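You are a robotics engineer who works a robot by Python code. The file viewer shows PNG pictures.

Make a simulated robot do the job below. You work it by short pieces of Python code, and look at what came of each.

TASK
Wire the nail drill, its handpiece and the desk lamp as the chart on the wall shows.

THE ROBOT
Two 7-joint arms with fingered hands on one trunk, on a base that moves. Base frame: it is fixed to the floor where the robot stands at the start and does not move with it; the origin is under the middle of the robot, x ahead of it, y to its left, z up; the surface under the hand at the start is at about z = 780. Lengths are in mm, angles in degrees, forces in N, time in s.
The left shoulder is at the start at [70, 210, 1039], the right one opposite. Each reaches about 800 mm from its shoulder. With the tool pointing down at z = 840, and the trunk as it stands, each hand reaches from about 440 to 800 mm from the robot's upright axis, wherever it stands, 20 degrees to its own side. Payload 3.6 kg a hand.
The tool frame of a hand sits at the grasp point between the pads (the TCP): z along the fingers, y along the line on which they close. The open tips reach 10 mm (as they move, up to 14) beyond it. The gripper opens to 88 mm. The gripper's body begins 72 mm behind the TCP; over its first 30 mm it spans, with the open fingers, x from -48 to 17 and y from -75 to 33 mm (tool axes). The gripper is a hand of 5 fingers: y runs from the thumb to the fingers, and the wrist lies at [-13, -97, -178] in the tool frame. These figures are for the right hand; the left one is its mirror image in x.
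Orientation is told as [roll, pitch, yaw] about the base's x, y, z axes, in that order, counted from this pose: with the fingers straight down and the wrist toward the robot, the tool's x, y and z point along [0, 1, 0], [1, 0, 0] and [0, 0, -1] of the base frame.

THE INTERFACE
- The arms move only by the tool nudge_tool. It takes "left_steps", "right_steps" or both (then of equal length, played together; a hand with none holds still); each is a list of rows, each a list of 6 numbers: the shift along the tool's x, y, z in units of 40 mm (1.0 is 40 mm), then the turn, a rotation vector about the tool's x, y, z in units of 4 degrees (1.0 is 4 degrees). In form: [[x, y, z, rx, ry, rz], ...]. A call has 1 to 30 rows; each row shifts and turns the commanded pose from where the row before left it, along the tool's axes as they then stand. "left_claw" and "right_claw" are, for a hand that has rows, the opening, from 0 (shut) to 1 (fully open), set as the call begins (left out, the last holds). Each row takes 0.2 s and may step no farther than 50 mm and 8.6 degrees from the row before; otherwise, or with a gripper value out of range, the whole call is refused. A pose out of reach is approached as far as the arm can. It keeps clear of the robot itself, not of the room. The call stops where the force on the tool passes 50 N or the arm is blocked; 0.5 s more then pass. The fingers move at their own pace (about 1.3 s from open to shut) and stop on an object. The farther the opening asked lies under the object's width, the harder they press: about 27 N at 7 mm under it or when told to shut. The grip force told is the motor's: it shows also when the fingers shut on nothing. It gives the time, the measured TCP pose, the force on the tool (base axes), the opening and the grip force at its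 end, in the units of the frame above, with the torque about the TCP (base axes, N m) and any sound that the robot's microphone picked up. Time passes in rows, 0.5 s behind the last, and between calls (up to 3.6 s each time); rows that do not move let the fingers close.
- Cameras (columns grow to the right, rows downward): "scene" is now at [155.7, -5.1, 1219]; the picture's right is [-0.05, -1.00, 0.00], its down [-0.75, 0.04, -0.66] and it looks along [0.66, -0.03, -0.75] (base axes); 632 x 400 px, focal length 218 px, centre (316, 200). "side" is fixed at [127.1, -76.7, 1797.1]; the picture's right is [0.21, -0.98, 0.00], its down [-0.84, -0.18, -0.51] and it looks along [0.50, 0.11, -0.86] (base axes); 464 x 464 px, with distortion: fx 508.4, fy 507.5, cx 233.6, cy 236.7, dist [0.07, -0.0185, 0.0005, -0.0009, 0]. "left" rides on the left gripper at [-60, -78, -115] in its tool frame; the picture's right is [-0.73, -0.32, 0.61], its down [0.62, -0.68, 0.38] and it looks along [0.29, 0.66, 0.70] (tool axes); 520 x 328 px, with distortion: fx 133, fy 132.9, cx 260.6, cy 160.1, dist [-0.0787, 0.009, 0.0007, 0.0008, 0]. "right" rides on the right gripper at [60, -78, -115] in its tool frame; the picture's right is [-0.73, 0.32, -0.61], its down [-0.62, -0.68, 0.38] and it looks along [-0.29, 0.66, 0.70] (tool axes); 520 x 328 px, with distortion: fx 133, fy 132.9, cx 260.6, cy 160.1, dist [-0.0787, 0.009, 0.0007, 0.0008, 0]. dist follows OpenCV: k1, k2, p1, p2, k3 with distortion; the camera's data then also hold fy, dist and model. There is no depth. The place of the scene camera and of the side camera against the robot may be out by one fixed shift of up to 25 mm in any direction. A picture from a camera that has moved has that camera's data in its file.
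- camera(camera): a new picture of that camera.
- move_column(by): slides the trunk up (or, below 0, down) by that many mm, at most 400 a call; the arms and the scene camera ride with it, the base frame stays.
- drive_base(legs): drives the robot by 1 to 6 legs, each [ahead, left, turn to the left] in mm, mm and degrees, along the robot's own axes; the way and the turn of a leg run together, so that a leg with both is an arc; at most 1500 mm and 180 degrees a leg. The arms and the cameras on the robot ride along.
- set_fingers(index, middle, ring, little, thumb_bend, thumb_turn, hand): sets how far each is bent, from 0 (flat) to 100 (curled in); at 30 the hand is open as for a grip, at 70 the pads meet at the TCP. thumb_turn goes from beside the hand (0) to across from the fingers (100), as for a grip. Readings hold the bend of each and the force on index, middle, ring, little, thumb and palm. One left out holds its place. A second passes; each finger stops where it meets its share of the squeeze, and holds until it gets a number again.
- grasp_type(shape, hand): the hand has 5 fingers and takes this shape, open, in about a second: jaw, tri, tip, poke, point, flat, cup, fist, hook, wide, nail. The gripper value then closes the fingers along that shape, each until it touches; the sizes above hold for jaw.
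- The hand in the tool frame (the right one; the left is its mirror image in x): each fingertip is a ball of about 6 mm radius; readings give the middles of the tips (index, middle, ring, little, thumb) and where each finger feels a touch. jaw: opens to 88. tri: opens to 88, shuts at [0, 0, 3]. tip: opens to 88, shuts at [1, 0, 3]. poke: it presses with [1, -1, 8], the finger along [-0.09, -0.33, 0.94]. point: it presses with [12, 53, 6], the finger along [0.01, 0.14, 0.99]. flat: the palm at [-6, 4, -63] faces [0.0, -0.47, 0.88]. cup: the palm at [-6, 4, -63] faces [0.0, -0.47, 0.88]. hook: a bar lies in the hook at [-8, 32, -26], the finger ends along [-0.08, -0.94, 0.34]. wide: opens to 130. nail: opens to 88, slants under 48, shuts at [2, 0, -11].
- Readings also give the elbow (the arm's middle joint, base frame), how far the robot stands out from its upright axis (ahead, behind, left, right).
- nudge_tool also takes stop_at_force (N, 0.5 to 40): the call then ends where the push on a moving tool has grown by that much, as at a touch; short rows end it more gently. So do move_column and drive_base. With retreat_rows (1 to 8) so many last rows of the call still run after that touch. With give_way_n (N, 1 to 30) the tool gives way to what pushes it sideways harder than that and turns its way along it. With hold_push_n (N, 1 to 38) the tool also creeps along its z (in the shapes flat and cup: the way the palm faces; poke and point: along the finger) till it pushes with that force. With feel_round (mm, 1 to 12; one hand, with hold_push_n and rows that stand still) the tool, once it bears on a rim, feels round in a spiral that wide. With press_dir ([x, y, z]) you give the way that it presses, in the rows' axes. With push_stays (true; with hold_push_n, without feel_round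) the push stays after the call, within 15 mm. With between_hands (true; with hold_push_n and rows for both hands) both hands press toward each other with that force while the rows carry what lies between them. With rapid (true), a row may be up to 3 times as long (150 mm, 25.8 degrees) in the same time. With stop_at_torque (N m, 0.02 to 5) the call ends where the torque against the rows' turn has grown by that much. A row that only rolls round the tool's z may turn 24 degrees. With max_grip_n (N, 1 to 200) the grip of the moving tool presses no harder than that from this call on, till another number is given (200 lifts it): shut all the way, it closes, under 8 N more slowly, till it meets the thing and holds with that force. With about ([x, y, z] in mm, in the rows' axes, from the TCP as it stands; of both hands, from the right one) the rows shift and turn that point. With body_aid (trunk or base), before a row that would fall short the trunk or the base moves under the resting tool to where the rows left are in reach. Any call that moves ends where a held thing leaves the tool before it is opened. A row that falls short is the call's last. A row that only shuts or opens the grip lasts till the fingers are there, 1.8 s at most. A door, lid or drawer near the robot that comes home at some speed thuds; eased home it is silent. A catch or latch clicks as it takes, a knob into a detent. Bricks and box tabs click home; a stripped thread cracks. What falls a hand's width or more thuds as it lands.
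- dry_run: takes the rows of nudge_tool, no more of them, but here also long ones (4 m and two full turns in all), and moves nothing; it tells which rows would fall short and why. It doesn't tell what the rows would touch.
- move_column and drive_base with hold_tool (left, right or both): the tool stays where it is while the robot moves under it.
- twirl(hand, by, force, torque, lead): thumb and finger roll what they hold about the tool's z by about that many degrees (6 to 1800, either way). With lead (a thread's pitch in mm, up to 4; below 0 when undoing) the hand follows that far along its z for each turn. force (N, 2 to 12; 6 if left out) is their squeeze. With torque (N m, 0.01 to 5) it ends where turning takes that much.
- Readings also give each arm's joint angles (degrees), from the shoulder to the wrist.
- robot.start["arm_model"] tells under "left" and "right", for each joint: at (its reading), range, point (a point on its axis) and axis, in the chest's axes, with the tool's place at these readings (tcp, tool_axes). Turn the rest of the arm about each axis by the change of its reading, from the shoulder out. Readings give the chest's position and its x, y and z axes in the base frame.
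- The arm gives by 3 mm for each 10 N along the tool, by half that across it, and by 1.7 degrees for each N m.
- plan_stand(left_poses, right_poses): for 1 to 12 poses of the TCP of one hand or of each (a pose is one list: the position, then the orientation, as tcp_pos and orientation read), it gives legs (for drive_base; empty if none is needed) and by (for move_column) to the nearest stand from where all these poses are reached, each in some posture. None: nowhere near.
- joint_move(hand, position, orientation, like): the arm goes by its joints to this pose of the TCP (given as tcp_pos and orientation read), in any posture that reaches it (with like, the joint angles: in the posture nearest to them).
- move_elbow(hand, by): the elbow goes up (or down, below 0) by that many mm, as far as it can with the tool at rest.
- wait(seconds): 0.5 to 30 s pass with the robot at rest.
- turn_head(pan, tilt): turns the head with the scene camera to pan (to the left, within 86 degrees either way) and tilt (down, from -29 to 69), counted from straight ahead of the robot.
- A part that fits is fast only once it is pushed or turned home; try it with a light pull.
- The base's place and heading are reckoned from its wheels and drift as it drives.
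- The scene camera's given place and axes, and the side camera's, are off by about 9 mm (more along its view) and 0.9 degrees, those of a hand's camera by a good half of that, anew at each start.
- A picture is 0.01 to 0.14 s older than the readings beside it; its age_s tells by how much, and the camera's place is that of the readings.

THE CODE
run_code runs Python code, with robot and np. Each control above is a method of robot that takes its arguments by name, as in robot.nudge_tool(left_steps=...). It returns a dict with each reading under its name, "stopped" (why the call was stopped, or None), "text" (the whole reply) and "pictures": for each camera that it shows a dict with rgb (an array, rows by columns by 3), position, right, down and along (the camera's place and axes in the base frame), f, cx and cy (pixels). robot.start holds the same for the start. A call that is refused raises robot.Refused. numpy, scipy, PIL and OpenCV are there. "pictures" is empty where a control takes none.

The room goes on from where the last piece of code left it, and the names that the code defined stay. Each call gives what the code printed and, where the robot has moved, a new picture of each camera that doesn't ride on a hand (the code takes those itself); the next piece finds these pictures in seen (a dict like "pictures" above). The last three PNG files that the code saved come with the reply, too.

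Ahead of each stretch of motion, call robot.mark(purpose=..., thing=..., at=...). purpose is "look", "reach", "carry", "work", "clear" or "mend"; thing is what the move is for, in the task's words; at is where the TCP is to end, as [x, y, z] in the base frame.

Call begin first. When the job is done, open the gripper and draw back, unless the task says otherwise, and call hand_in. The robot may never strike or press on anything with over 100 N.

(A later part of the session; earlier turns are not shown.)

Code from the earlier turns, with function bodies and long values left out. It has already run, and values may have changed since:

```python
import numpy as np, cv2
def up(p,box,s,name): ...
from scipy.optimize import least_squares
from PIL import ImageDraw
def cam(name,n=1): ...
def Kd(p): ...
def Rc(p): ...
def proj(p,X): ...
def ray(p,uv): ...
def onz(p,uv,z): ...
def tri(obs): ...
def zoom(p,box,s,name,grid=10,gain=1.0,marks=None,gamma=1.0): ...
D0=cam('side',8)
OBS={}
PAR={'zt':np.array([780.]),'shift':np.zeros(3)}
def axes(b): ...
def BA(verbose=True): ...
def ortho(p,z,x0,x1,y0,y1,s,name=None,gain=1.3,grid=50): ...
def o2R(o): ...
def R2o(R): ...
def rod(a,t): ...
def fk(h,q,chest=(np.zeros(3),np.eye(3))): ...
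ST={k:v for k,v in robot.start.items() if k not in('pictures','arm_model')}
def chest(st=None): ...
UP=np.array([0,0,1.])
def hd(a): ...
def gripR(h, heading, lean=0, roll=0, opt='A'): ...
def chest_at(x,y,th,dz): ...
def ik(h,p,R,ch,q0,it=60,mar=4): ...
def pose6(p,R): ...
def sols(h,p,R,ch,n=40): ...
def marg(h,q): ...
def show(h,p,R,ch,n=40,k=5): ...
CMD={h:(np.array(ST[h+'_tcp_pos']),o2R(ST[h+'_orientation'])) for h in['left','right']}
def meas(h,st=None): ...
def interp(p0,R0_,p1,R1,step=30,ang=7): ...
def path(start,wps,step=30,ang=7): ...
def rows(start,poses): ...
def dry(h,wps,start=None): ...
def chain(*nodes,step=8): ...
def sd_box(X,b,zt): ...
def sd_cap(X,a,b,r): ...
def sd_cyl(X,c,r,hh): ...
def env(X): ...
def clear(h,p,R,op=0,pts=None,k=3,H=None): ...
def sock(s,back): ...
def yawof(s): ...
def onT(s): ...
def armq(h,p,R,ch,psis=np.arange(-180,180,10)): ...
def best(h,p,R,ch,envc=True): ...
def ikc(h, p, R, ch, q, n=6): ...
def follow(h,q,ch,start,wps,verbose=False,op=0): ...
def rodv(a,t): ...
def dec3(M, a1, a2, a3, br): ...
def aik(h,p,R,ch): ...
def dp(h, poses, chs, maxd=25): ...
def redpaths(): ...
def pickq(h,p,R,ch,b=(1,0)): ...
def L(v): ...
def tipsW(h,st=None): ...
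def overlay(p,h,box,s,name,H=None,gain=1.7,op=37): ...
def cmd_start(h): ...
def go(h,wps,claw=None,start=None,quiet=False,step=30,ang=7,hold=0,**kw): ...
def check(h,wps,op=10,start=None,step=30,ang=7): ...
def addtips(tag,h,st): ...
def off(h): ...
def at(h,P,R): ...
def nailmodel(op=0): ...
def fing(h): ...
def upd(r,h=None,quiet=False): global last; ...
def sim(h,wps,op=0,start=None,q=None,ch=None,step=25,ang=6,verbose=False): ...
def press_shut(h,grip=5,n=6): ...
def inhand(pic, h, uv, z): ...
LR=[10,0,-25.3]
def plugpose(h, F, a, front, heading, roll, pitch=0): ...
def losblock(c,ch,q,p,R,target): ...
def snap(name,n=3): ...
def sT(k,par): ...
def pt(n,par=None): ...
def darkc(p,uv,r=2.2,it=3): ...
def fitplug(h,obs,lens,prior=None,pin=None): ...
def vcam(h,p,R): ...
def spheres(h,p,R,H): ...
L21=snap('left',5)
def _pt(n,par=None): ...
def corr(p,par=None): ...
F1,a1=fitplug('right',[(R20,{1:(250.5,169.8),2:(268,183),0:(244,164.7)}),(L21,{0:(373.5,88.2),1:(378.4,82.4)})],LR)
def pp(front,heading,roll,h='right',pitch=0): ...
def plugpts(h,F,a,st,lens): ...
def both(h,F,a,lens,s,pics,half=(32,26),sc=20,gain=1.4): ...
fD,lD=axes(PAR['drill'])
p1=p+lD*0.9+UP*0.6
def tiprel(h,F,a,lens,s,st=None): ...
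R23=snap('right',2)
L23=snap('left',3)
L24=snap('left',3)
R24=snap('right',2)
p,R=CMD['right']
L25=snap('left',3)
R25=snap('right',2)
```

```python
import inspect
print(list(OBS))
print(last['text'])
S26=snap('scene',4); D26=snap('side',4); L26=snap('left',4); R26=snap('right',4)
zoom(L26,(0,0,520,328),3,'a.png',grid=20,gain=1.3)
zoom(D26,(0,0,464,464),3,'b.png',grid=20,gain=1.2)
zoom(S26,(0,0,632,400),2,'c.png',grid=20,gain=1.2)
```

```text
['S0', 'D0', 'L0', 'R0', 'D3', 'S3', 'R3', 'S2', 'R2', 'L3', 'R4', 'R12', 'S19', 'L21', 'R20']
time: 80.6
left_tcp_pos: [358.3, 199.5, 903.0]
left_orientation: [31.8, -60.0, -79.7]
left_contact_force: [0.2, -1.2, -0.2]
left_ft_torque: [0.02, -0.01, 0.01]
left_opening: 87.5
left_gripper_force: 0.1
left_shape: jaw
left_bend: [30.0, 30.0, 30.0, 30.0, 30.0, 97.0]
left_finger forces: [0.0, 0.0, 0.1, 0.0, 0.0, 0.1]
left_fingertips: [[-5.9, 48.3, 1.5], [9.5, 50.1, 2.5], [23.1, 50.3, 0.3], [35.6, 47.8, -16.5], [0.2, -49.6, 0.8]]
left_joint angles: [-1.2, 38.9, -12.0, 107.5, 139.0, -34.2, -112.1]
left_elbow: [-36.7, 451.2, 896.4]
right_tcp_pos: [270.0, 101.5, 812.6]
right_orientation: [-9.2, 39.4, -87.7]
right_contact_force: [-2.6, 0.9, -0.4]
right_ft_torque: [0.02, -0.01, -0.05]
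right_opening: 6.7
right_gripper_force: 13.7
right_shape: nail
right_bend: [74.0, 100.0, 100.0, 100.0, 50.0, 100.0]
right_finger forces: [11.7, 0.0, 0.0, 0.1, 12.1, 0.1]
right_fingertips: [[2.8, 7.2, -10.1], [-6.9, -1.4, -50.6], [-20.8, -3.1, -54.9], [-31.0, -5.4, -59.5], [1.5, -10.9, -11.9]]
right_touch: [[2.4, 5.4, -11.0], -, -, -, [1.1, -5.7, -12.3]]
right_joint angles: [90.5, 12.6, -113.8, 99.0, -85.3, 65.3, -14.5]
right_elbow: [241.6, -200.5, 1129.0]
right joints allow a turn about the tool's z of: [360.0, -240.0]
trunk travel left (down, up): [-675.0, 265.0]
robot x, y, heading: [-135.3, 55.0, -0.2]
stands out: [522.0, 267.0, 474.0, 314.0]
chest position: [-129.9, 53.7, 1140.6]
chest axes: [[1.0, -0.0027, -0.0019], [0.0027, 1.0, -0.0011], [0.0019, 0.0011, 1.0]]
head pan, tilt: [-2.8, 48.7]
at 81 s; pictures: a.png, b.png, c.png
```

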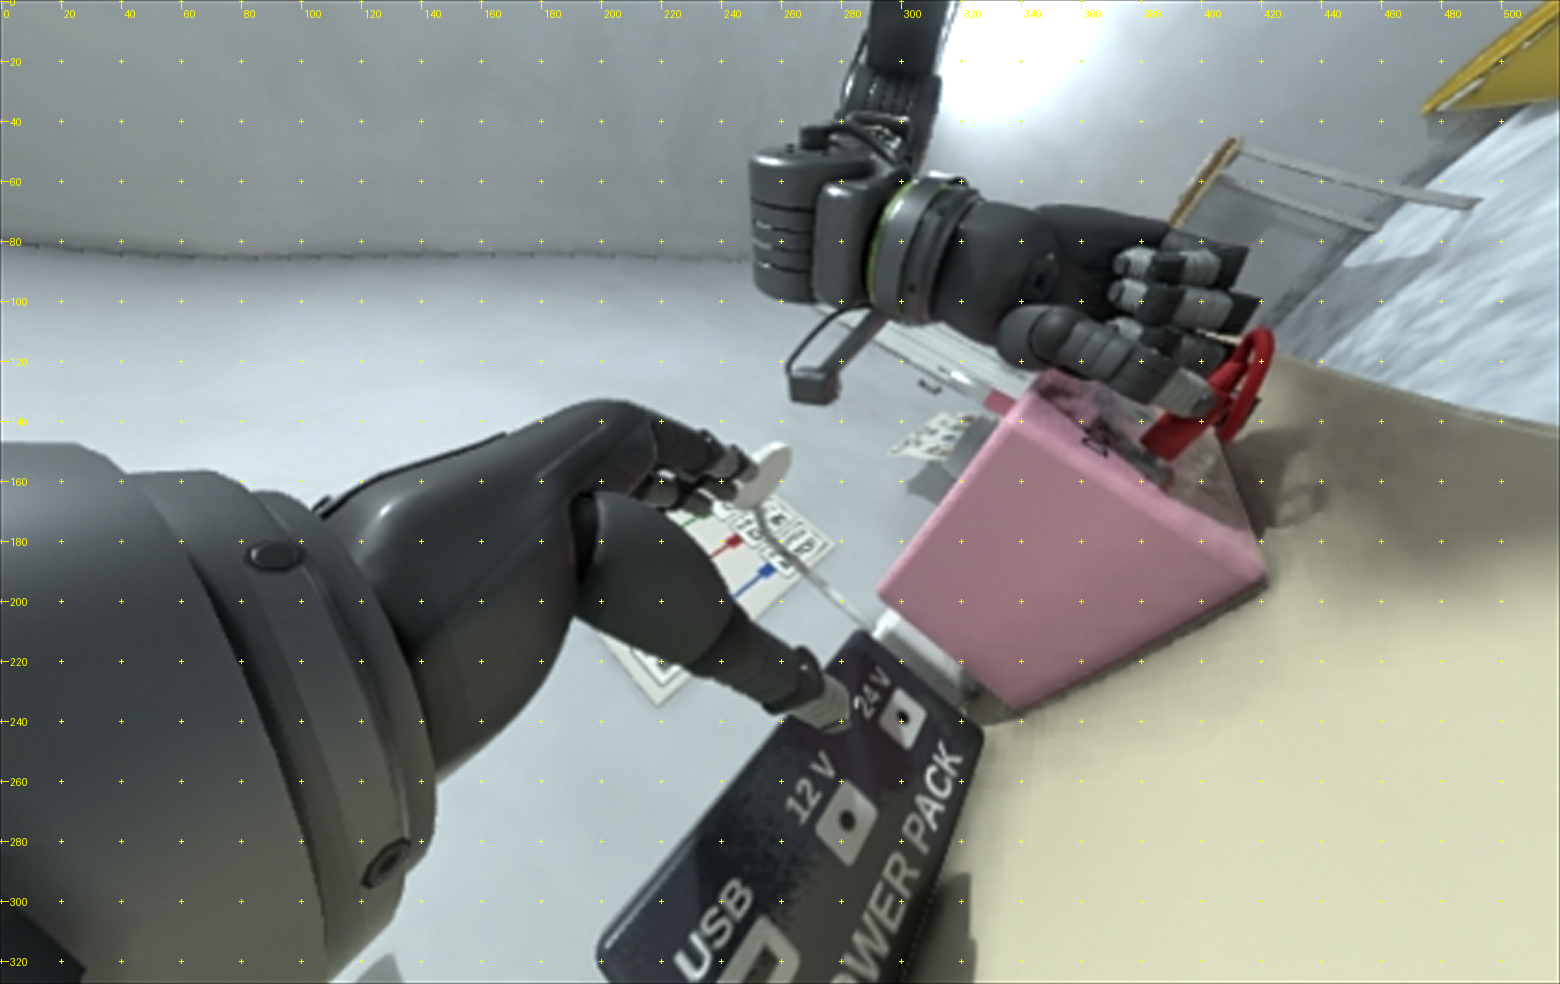

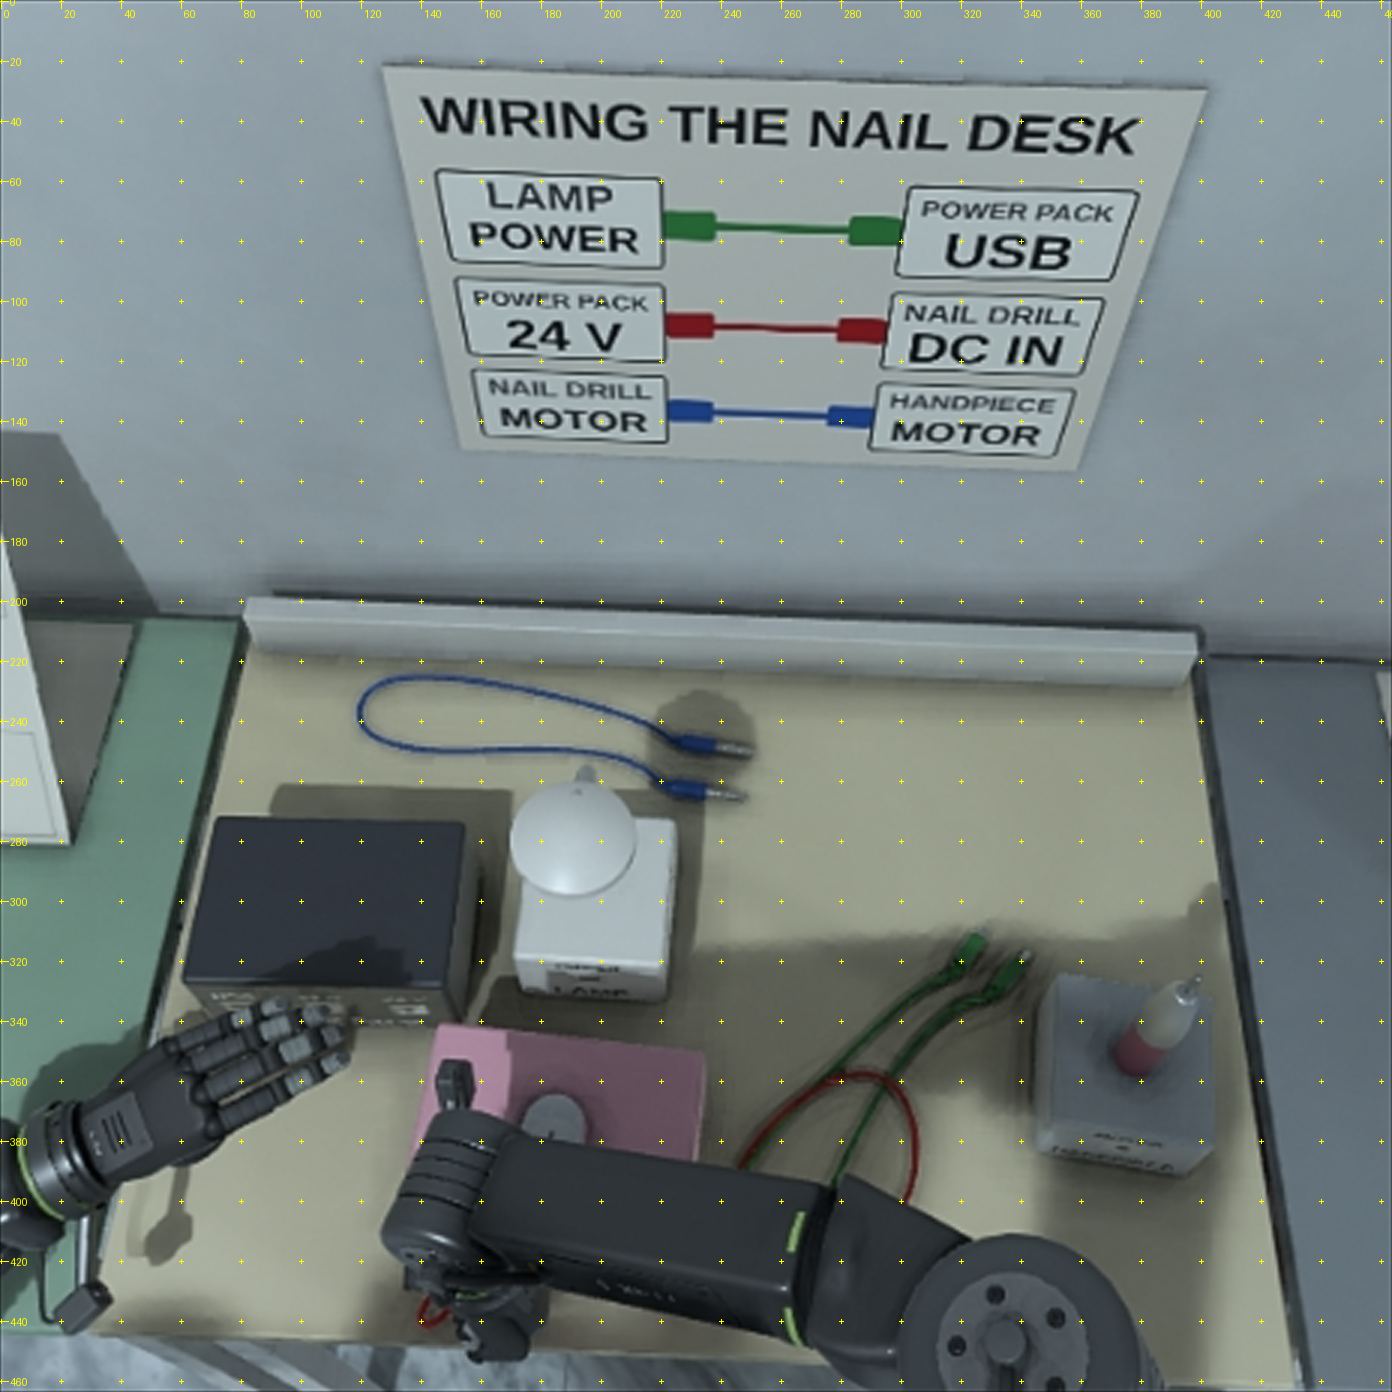

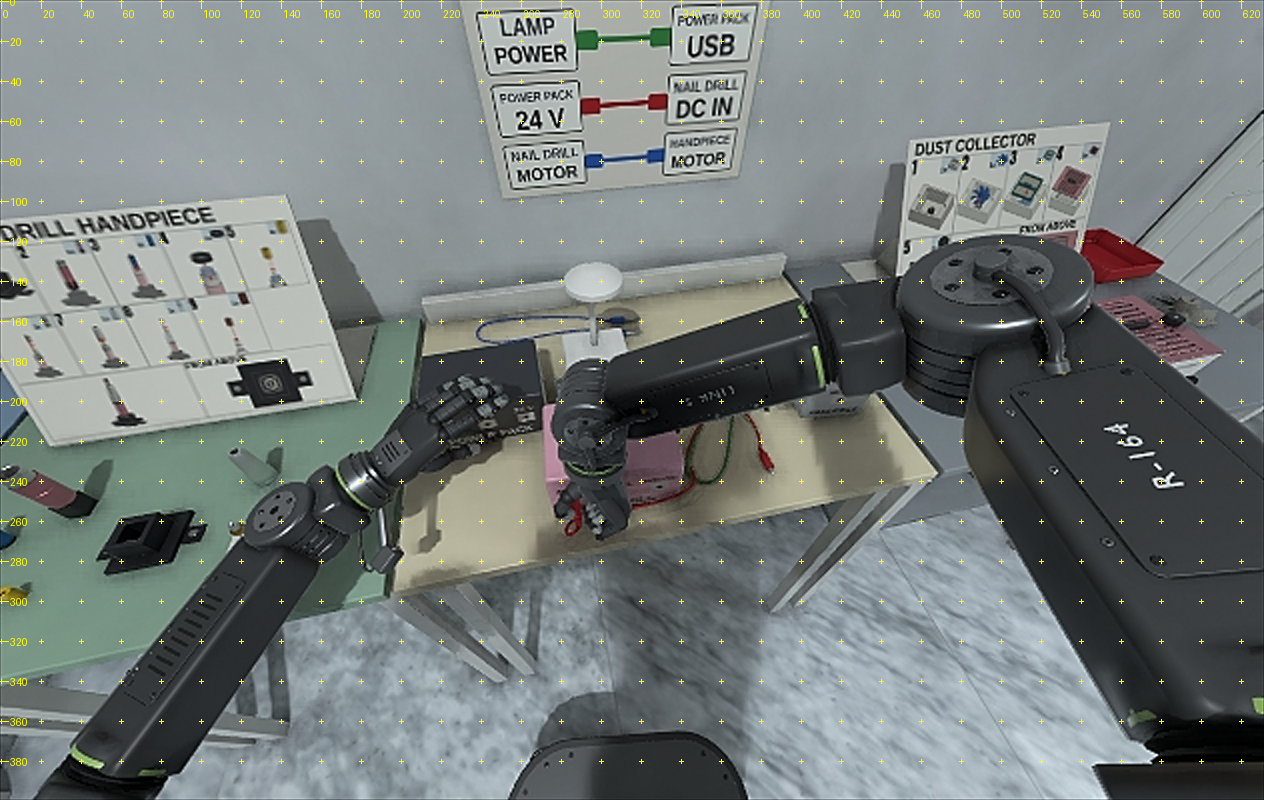

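```python
zoom(L26,(355,105,435,185),14,'a.png',grid=5,gain=1.8)
zoom(R26,(0,0,520,328),3,'b.png',grid=20,gain=1.4)
c=corr(R26); u=proj(c,[pt('drill:dc')])[0].astype(int); print(u)
zoom(R26,(u[0]-45,u[1]-40,u[0]+45,u[1]+35),14,'c.png',grid=5,gain=1.8)
for k in ['L21','R20','S19','D3','D0']: print(k,OBS[k][1])
```

```text
[252 169]
L21 {'drill:dc': (386.4, 146.6), 'drill:ped': (382.6, 134.6), 'pack:24': (300.4, 238.7), 'pack:12': (282, 273.3), 'drill.tBL': (292.8, 196, 1), 'drill.bBL': (342.5, 236.7, 1), 'drill.bFL': (430.5, 184.5, 1.5), 'drill.tFL': (340, 133, 1.5), 'drill.tFR': (356, 112.7, 1), 'pack.tFR': (286, 209, 1), 'pack.bFR': (328, 243.5, 1)}
R20 {'drill.tFL': (183.7, 208, 1.5)}
S19 {'drill:dc': (np.float64(287.76), np.float64(252.25)), 'drill:ped': (np.float64(309.35), np.float64(248.48)), 'drill:mot': (np.float64(330.25), np.float64(244.65)), 'hp:mot': (np.float64(418.44), np.float64(200.96)), 'lamp:pw': (np.float64(300.44), np.float64(196.23)), 'pack:12': (243.4, 213.1, 0.4), 'pack:24': (262.5, 209.2, 0.4), 'pack:usb': (223.4, 216.9, 0.4), 'drill.tBL': (270.3, 206.2), 'drill.tFL': (273.7, 244.6), 'drill.bFL': (278, 260.7), 'pack.tFL': (207.5, 209.3), 'pack.bFL': (218.2, 225.7), 'pack.tBR': (266.8, 171), 'pack.tFR': (269.3, 197.7), 'lamp.tFL': (283.8, 192.3), 'lamp.tFR': (315.7, 187.7), 'lamp.tBL': (280.6, 168.3), 'lamp.tBR': (310, 164.7), 'hp.tFR': (437, 192.3), 'hp.bFR': (427.7, 207.6), 'b2': (308.2, 160.8)}
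D3 {'right_index3': (238, 310, 0.6), 'right_middle3': (239.3, 303.8, 0.6), 'right_thumb3': (258.3, 311, 0.6)}
D0 {'pack.tFL': (60.5, 326.5), 'pack.tBL': (71.7, 271.7), 'pack.tBR': (154.5, 273.7), 'pack.tFR': (147.8, 327.5), 'pack.bFL': (73, 342), 'pack.bFR': (153.5, 341.5), 'lamp.tFL': (170.7, 318.5), 'lamp.tFR': (220.7, 321), 'lamp.tBR': (224.7, 272.5), 'lamp.bFL': (174, 331), 'lamp.bFR': (220.3, 333.3), 'drill.tBL': (143.2, 345.2), 'drill.tBR': (233, 349.7), 'drill.tFR': (228, 415.5), 'drill.tFL': (132.5, 409), 'drill.bFL': (140, 420), 'drill.bFR': (228.7, 425.5), 'hp.tBL': (351.7, 324), 'hp.tFL': (350.8, 372.7), 'hp.tFR': (404, 381.5), 'hp.tBR': (403.7, 332), 'hp.bFL': (345, 382.7), 'hp.bFR': (394, 391), 'pack:usb': (80.2, 335), 'pack:12': (108.2, 335.6), 'pack:24': (136, 336.1), 'lamp:pw': (196, 325.6), 'hp:mot': (373.7, 382.2), 'r1': (239.8, 322.7), 'r2': (257.8, 329), 'b2': (232, 247.7), 'b1': (228.8, 262.7), 'g2': (369.5, 297), 'g1': (358.5, 310), 'right_thumb0': (380.5, 299, 1.5), 'left_thumb0': (87, 231, 1.5), 'left_index0': (112, 180, 2)}
at 81 s; pictures: a.png, b.png, c.png
```

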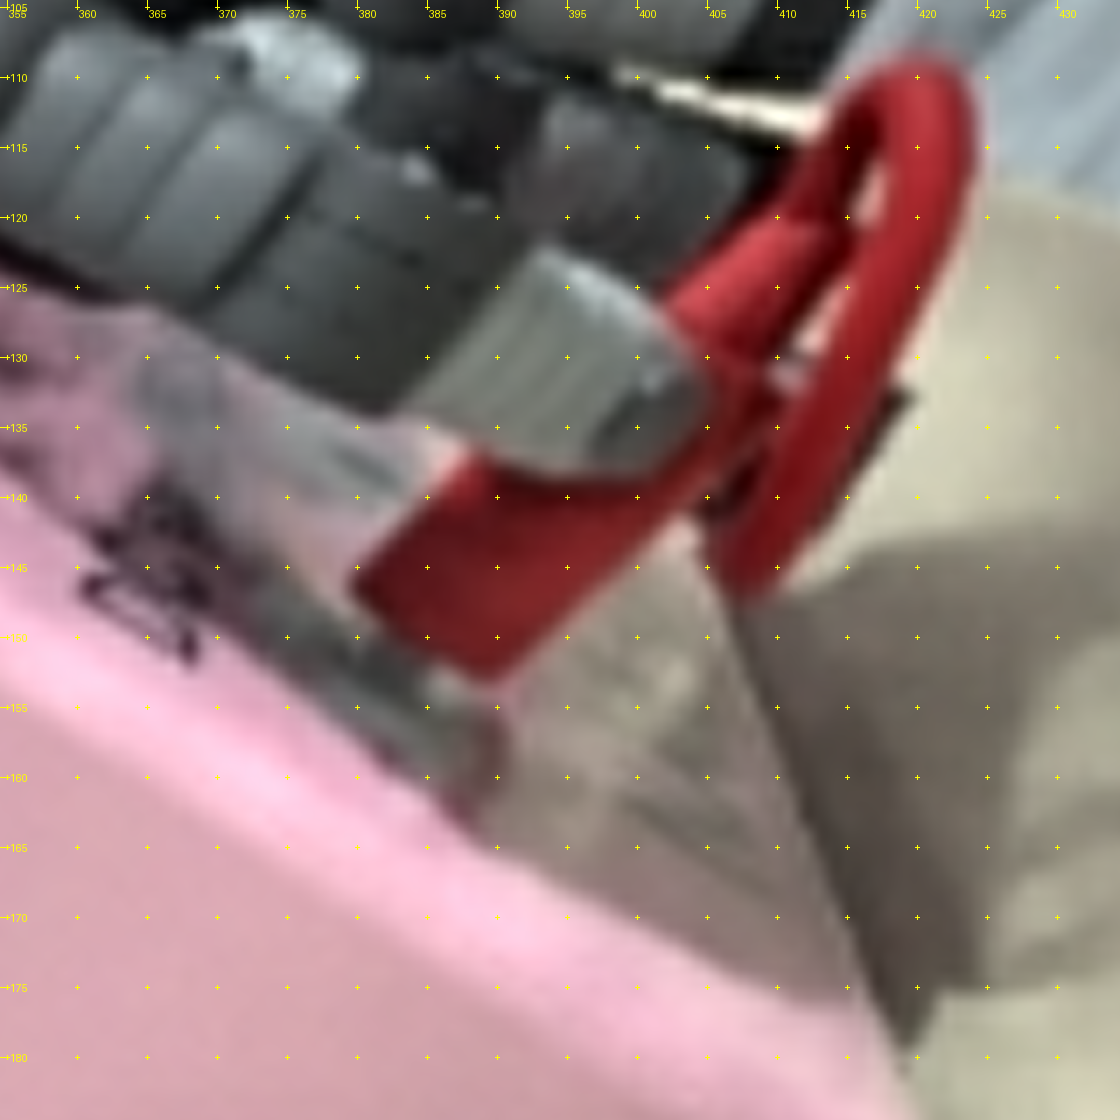

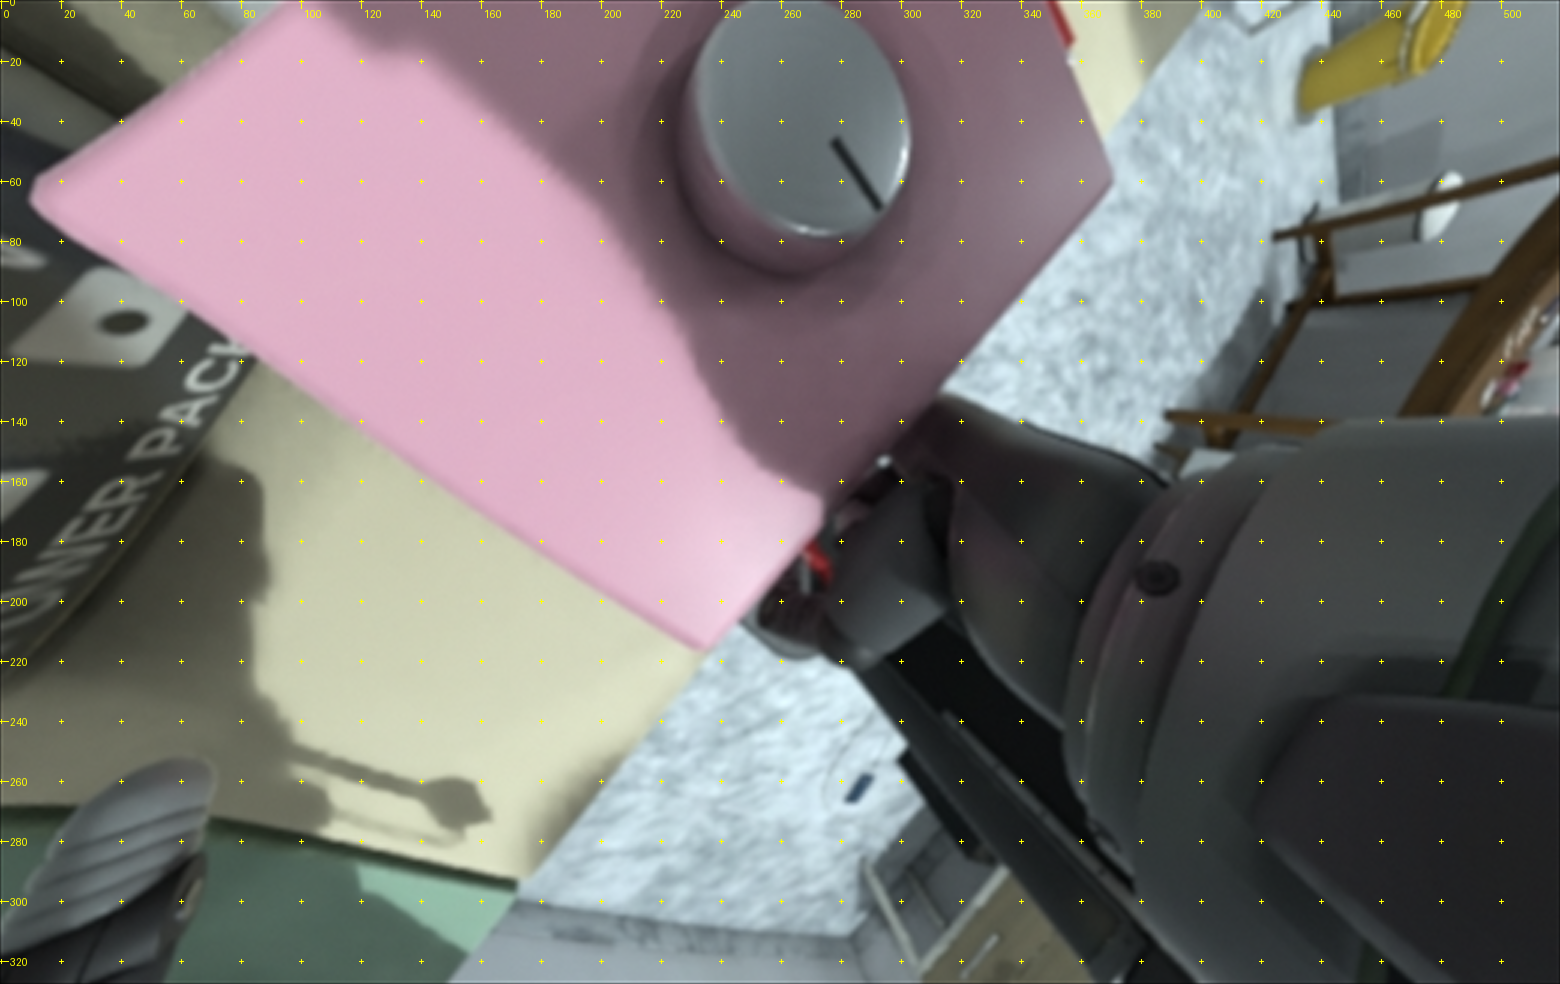

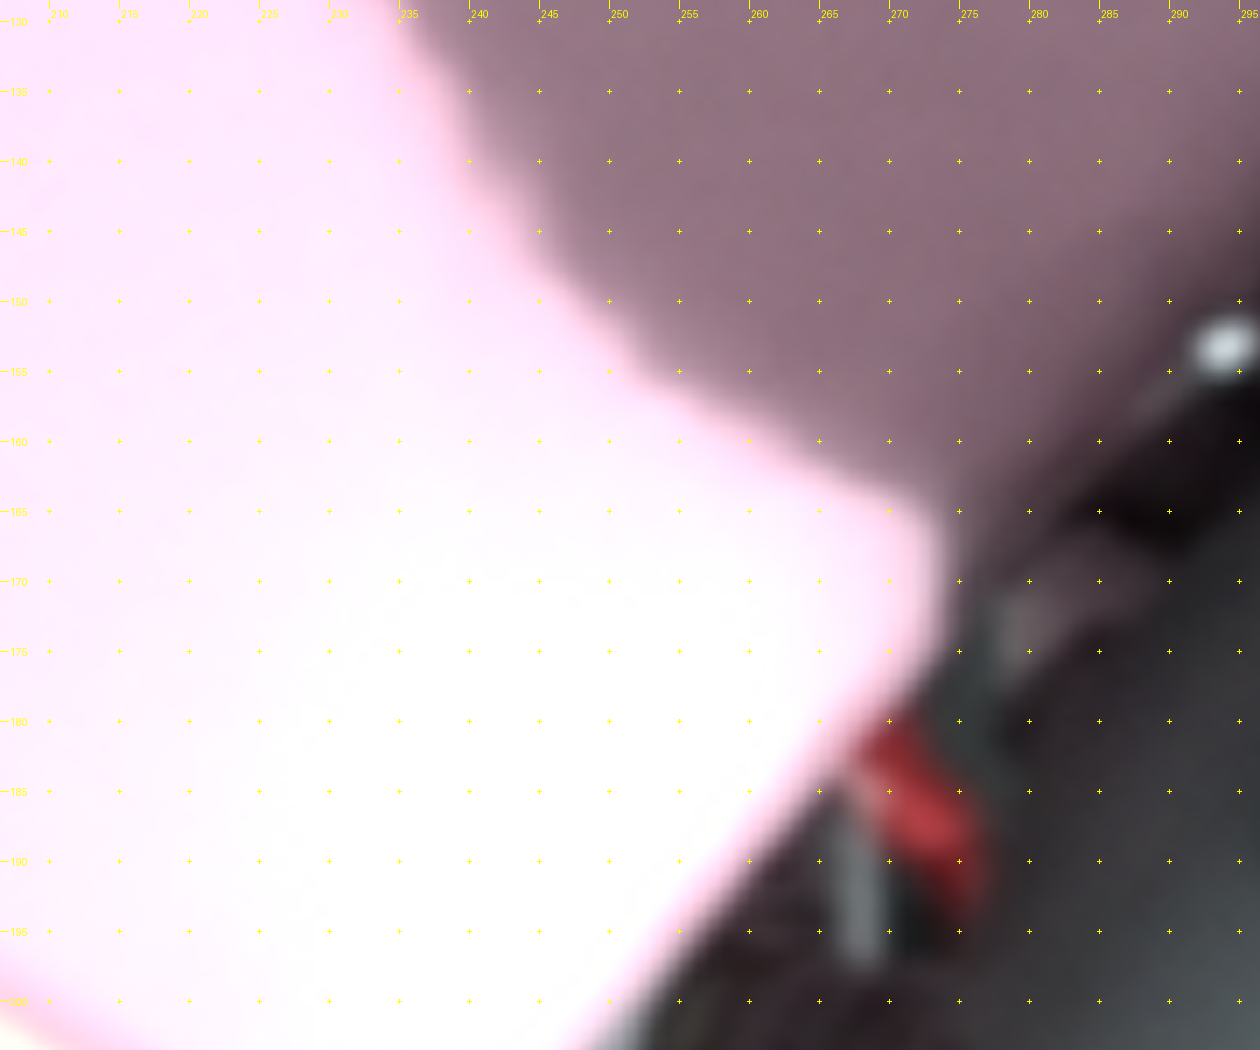

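```python
import copy
PAR0=copy.deepcopy(PAR)
def boxdraw(pic,names,box,s,name,gain=1.3,par=None,extra=None,grid=10):
    c=corr(pic); im=zoom(pic,box,s,None,grid=grid,gain=gain,marks=None if extra is None else proj(c,extra)); d=ImageDraw.Draw(im)
    for o in names:
        for e in [('tFL','tFR'),('tFR','tBR'),('tBR','tBL'),('tBL','tFL'),('bFL','bFR'),('bFR','bBR'),('bBL','bFL'),('tFL','bFL'),('tFR','bFR'),('tBL','bBL'),('tBR','bBR')]:
            X=np.linspace(pt(o+'.'+e[0],par),pt(o+'.'+e[1],par),25)
            X=X[(X-c['position'])@c['along']>0.35*np.linalg.norm(X-c['position'],axis=1)]
            if len(X)<2: continue
            for u,v in proj(c,X):
                a=(u-box[0]+.5)*s;b=(v-box[1]+.5)*s; d.ellipse([a-1,b-1,a+1,b+1],fill=(0,255,0))
    im.save(name)
zoom(D26,(125,325,245,400),10,'a.png',grid=5,gain=1.3)
zoom(D0,(125,325,245,400),10,'b.png',grid=5,gain=1.3)
boxdraw(L26,['drill','pack'],(270,100,450,260),7,'c.png')
print(corr(R26)['position'],corr(L26)['position'])
```

```text
[347.77972816  99.93354332 945.04161803] [229.49351135 269.4944605  865.39701825]
at 81 s; pictures: a.png, b.png, c.png
```

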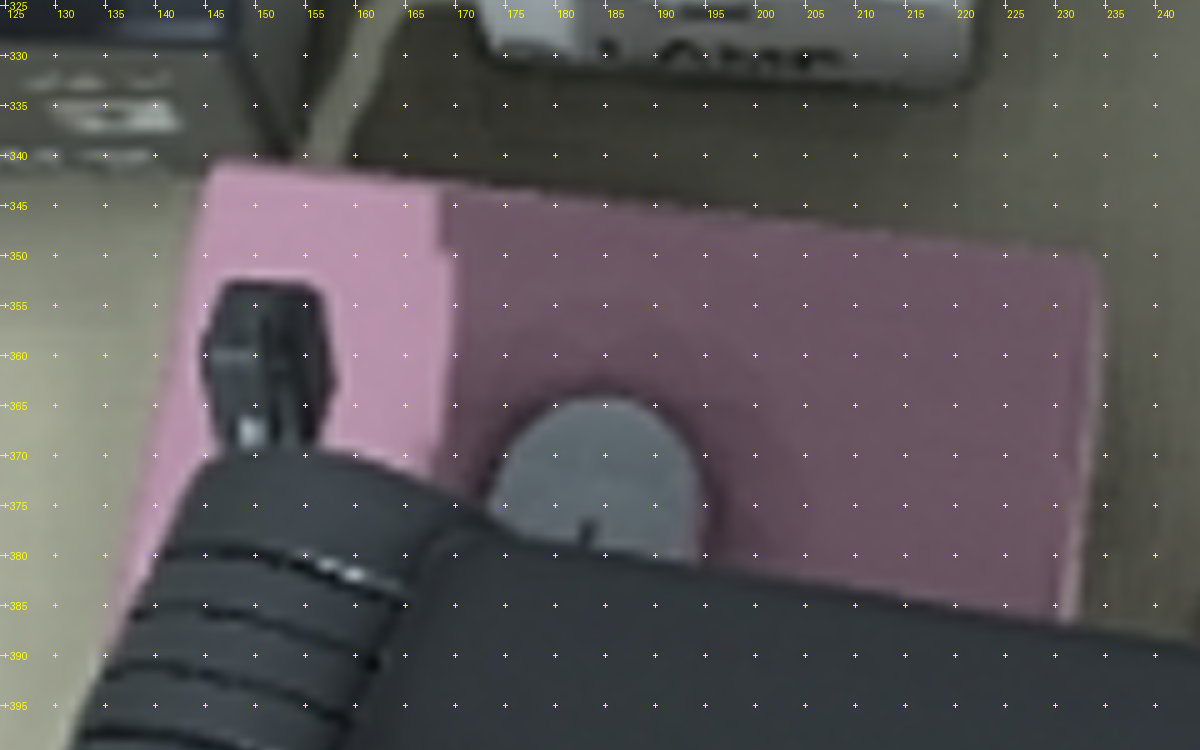

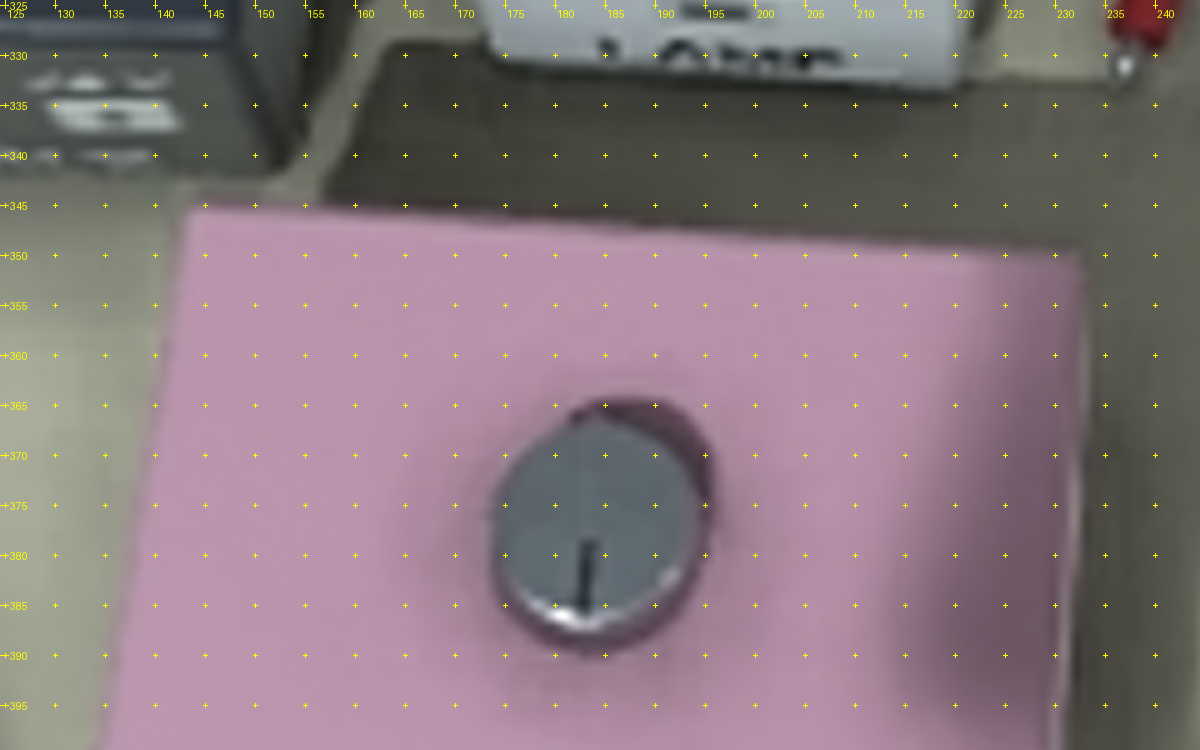

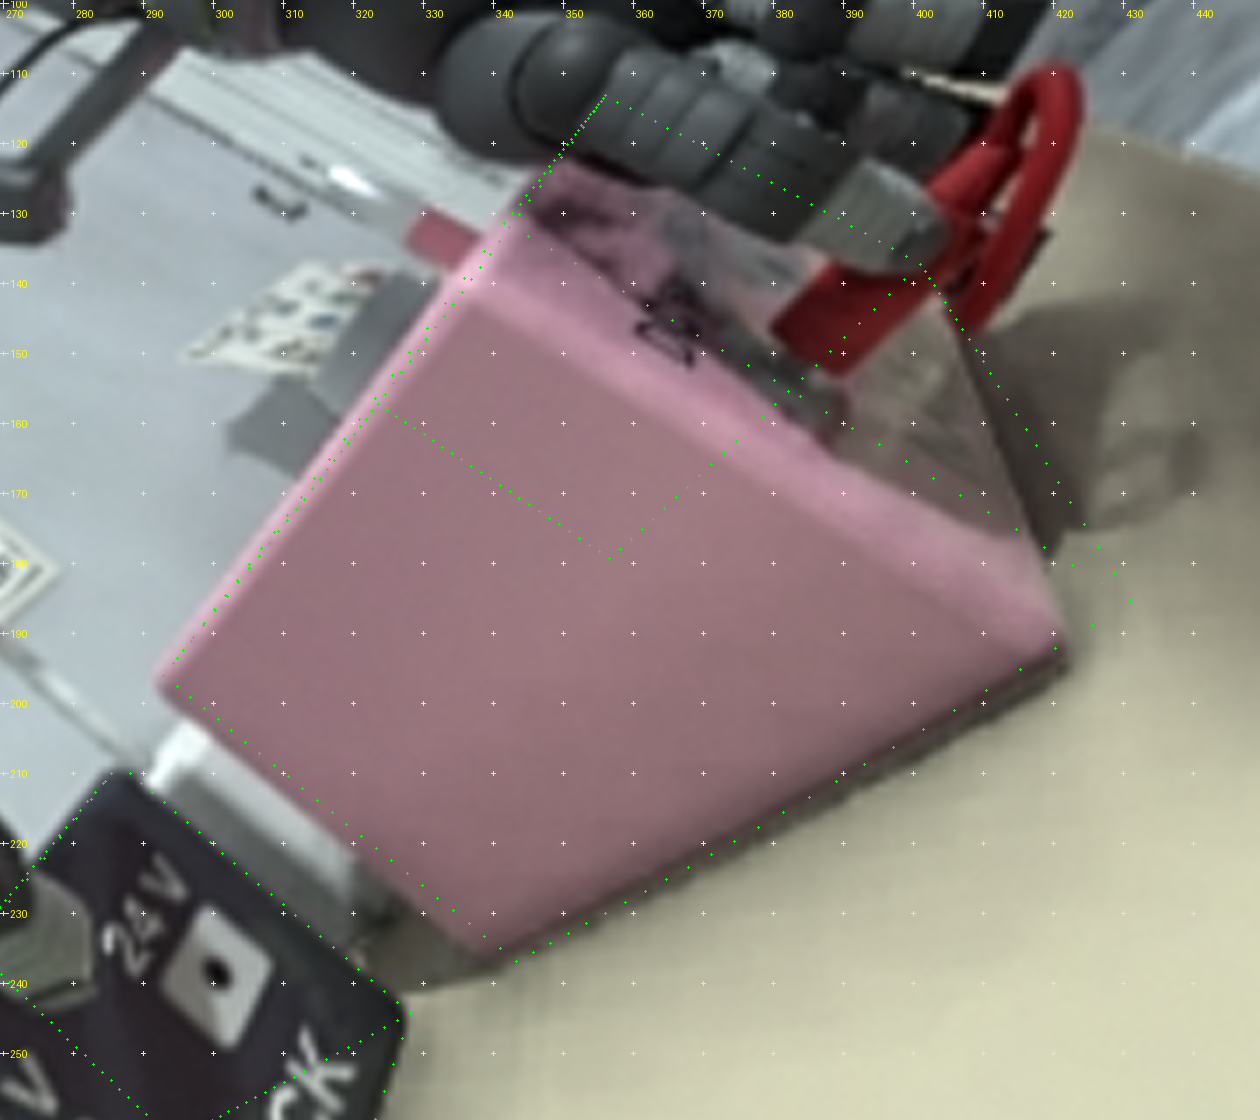

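```python
def moved(o,pairs,apply=True):
    # pairs: (old pic, new pic, point name, old uv, new uv, sigma); old pic taken with pose PAR0[o]
    def f(x):
        par=dict(PAR); par[o]=np.r_[x,PAR[o][3:]]; r=[]
        for po,pn,n,uo,un,sg in pairs:
            b=np.zeros(2) if po is None else proj(corr(po),[pt(n,PAR0)])[0]-uo
            r.append((proj(corr(pn),[pt(n,par)])[0]-un-b)/sg)
        return np.concatenate(r)
    s=least_squares(f,PAR[o][:3]); print(o,s.x.round(1),'was',PAR0[o][:3].round(1),'res',s.fun.round(1))
    if apply: PAR[o]=np.r_[s.x,PAR[o][3:]]
moved('drill',[(D0,D26,'drill.tBL',(143.2,345.2),(145.2,340.4),.4),(D0,D26,'drill.tBR',(233,349.7),(234.7,349.9),.4),
 (L21,L26,'drill.tBL',(292.8,196),(291.3,197.3),1),(L21,L26,'drill.bBL',(342.5,236.7),(338.8,238),1),(L21,L26,'drill.bFL',(430.5,184.5),(423.5,193),1.5),(L21,L26,'drill.tFL',(340,133),(334,140),1.5)])
print(pt('drill:dc'),[pt('drill.t'+k).round(0) for k in('FL','BL','BR','FR')])
print(tiprel('right',F1,a1,LR,'drill:dc'))
p_,R_=meas('right'); print('plug axis',R_@a1, np.degrees(np.arctan2((R_@a1)[1],(R_@a1)[0])))
both('right',F1,a1,LR,'drill:dc',[L26],gain=1.8)
print(CMD['right'][0],CMD['left'][0], meas('left')[1].round(2))
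```

```text
drill [306.1  47.4   5.4] was [302.3  43.4   8.4] res [ 0.6  1.  -0.8 -0.1  0.2  0.8  0.2 -0.6 -1.1 -0.   0.3  0.8]
[298.80373248 101.89754813 820.6680069 ] [array([298., 131., 867.]), array([414., 142., 867.]), array([430., -25., 867.]), array([314., -36., 867.])]
[ 5.5 -2.5  0.4]
plug axis [ 0.98911497  0.14707797 -0.00443225] 8.45771200725009
left [[377.1, 155.6], [384.1, 148.7], [403.9, 128.7], [381.3, 153.1], [388.7, 146.0]]
[269.50305878 100.31740059 812.3       ] [358.78180752 199.95109359 902.68479389] [[ 0.75  0.09  0.65]
 [ 0.6  -0.49 -0.63]
 [ 0.26  0.87 -0.42]]
at 81 s; pictures: a.png
```

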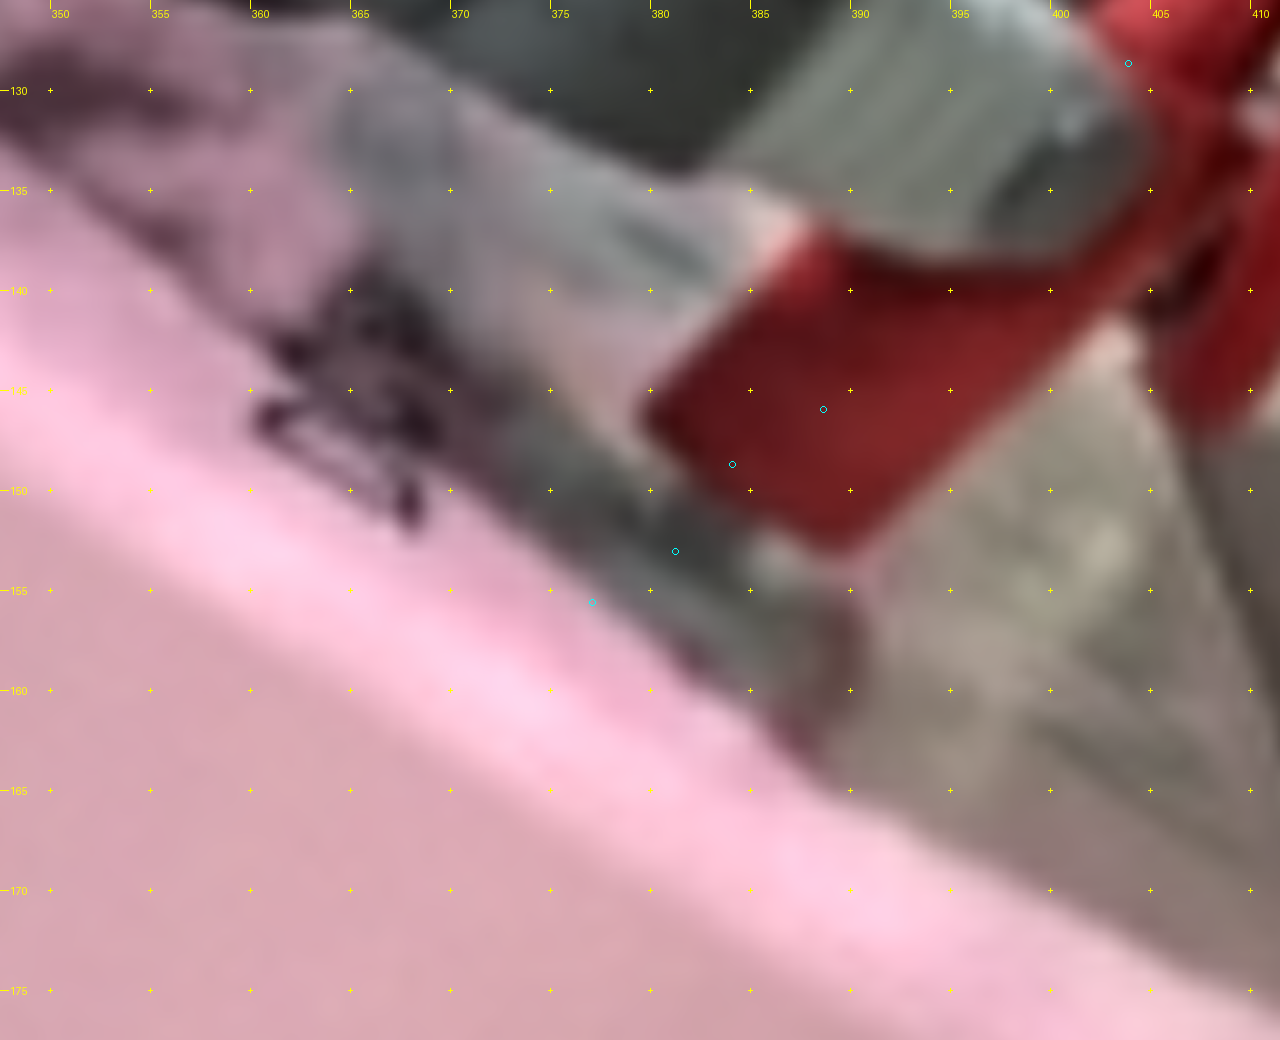

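```python
NF=np.array([0,-.47,.88]); NF/=np.linalg.norm(NF); FF=np.array([0,NF[2],-NF[1]])
def flatR(heading,tilt,roll=0):
    f=hd(heading)*np.cos(np.radians(tilt))-UP*np.sin(np.radians(tilt)); n=-UP*np.cos(np.radians(tilt))-hd(heading)*np.sin(np.radians(tilt))
    return rod(f,np.radians(roll))@np.array([f,n,np.cross(f,n)]).T@np.array([FF,NF,np.cross(FF,NF)])
robot.mark(purpose='reach',thing='nail drill (to hold it still)',at=[345,190,870])
r=upd(robot.grasp_type(shape='flat',hand='left'),'left')
T_=np.array(ST['left_fingertips']); print(T_, ST['left_bend']); print('along palm normal',(T_-[6,4,-63])@NF,'along fingers',(T_-[6,4,-63])@FF)
print(ST['right_contact_force'],ST['right_tcp_pos'])
```

```text
t 81.7 stopped: None
  left [358.4, 199.4, 903.0] [31.8, -60.0, -79.7] F [-0.7, -0.7, 0.9] T [0.03, 0.01, -0.01] open 0.0 grip 0.0 q [-1.0, 39.0, -12.0, 108.0, 139.0, -34.0, -112.0]
[[ -9.   77.6 -16.7]
 [  8.4  86.1 -13. ]
 [ 27.   77.3 -13.8]
 [ 45.4  62.2 -27.9]
 [-40.   44.3 -38.5]] [3.0, 3.0, 6.0, 2.0, 33.0, 16.0]
along palm normal [6.16650836 5.42576557 8.86585931 3.54233429 2.62517643] along fingers [86.73306275 95.97380407 87.83465454 67.87268867 47.08979134]
[0.2, -0.1, 0.0] [271.6, 101.6, 813.7]
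at 82 s; pictures: scene, side
```

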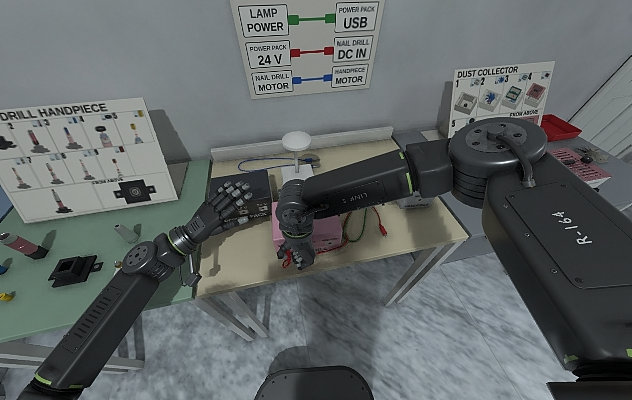

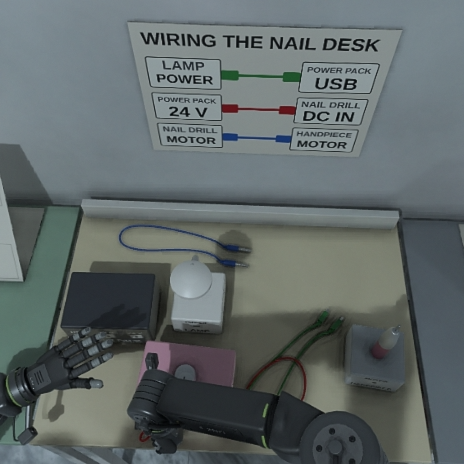

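```python
L27=snap('left',4); D27=snap('side',4)
both('right',F1,a1,LR,'drill:dc',[L27],gain=1.8)
zoom(D27,(125,325,245,400),10,'b.png',grid=5,gain=1.3)
FT=np.array([[-9,77.6,-16.7],[8.4,86.1,-13],[27,77.3,-13.8],[45.4,62.2,-27.9],[-40,44.3,-38.5]])
def flatmodel():
    T=FT*[-1,1,1]; H={}
    for n,t,k in zip(['index','middle','ring','little'],T,[(10,22,-62,9),(-5,24,-64,9),(-21,22,-62,8),(-38,14,-66,8)]): H[n]=chain(k,np.r_[t,6])
    H['thumb']=chain((12,-22,-80,14),(30,10,-62,10),np.r_[T[4],7])
    for k in('palm','flange','wrist','cam'): H[k]=nailmodel()[k]
    return H
for hdg in(-55,-65,-75):
  for tilt in(15,25):
    R=flatR(hdg,tilt); p=np.array([388,105,873.5])-R@FT[1]
    q,ok=ik('left',p,R,chest(),ST['left_joint angles']); c=vcam('left',p,R)
    print(hdg,tilt,p.round(0),R2o(R).round(0),ok,q.round(0),'tips',(FT@R.T+p).round(0).tolist(),'cam',c['position'].round(0),proj(c,[pt('drill:dc')]).round(0),clear('left',p+[0,0,10],R,0,fk('left',q,chest())[2],3,flatmodel()))
```

```text
left [[375.1, 156.1], [381.9, 149.3], [401.4, 129.5], [381.2, 153.1], [388.6, 146.0]]
-55 15 [335. 166. 841.] [  0. -13. -55.] False [ 107.   47. -143.  117.  160.    9.  -70.] tips [[369.0, 102.0, 875.0], [388.0, 105.0, 874.0], [398.0, 123.0, 872.0], [403.0, 148.0, 883.0], [322.0, 115.0, 889.0]] cam [227. 216. 936.] [[306. 144.]] [(9, 'drill', 'ring'), (25, 'knob', 'index'), (41, 'pack', 'little')]
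-55 25 [332. 170. 856.] [  0.  -3. -55.] False [ 109.   45. -143.  112.  160.   -2.  -67.] tips [[369.0, 102.0, 877.0], [388.0, 105.0, 874.0], [398.0, 123.0, 874.0], [404.0, 146.0, 887.0], [324.0, 113.0, 897.0]] cam [235. 205. 966.] [[306. 143.]] [(10, 'drill', 'middle'), (25, 'knob', 'index'), (44, 'pack', 'little')]
-65 15 [346. 175. 841.] [  0. -13. -65.] True [ 72.  59. -95. 110.  93. -26. -25.] tips [[368.0, 106.0, 875.0], [388.0, 105.0, 874.0], [401.0, 121.0, 872.0], [410.0, 145.0, 883.0], [324.0, 127.0, 889.0]] cam [249. 242. 936.] [[306. 135.]] [(9, 'drill', 'ring'), (28, 'knob', 'index'), (37, 'pack', 'little')]
-65 25 [344. 179. 856.] [  0.  -3. -65.] True [ 106.   48. -133.  111.  103.  -18.  -17.] tips [[369.0, 106.0, 877.0], [388.0, 105.0, 874.0], [401.0, 121.0, 874.0], [411.0, 143.0, 887.0], [326.0, 124.0, 897.0]] cam [254. 230. 966.] [[305. 134.]] [(10, 'drill', 'middle'), (28, 'knob', 'index'), (39, 'pack', 'little')]
-75 15 [359. 181. 841.] [  0. -13. -75.] True [ 55.  54. -71. 101. 103. -44. -47.] tips [[369.0, 109.0, 875.0], [388.0, 105.0, 874.0], [404.0, 118.0, 872.0], [417.0, 140.0, 883.0], [329.0, 137.0, 889.0]] cam [275. 264. 936.] [[304. 128.]] [(9, 'drill', 'ring'), (32, 'knob', 'index'), (33, 'pack', 'little')]
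-75 25 [358. 185. 856.] [  0.  -3. -75.] True [ 62.  53. -74. 103.  94. -52. -35.] tips [[369.0, 109.0, 877.0], [388.0, 105.0, 874.0], [404.0, 118.0, 874.0], [417.0, 138.0, 887.0], [330.0, 134.0, 897.0]] cam [278. 251. 966.] [[302. 127.]] [(10, 'drill', 'middle'), (31, 'knob', 'index'), (36, 'pack', 'little')]
at 82 s; pictures: a.png, b.png
```

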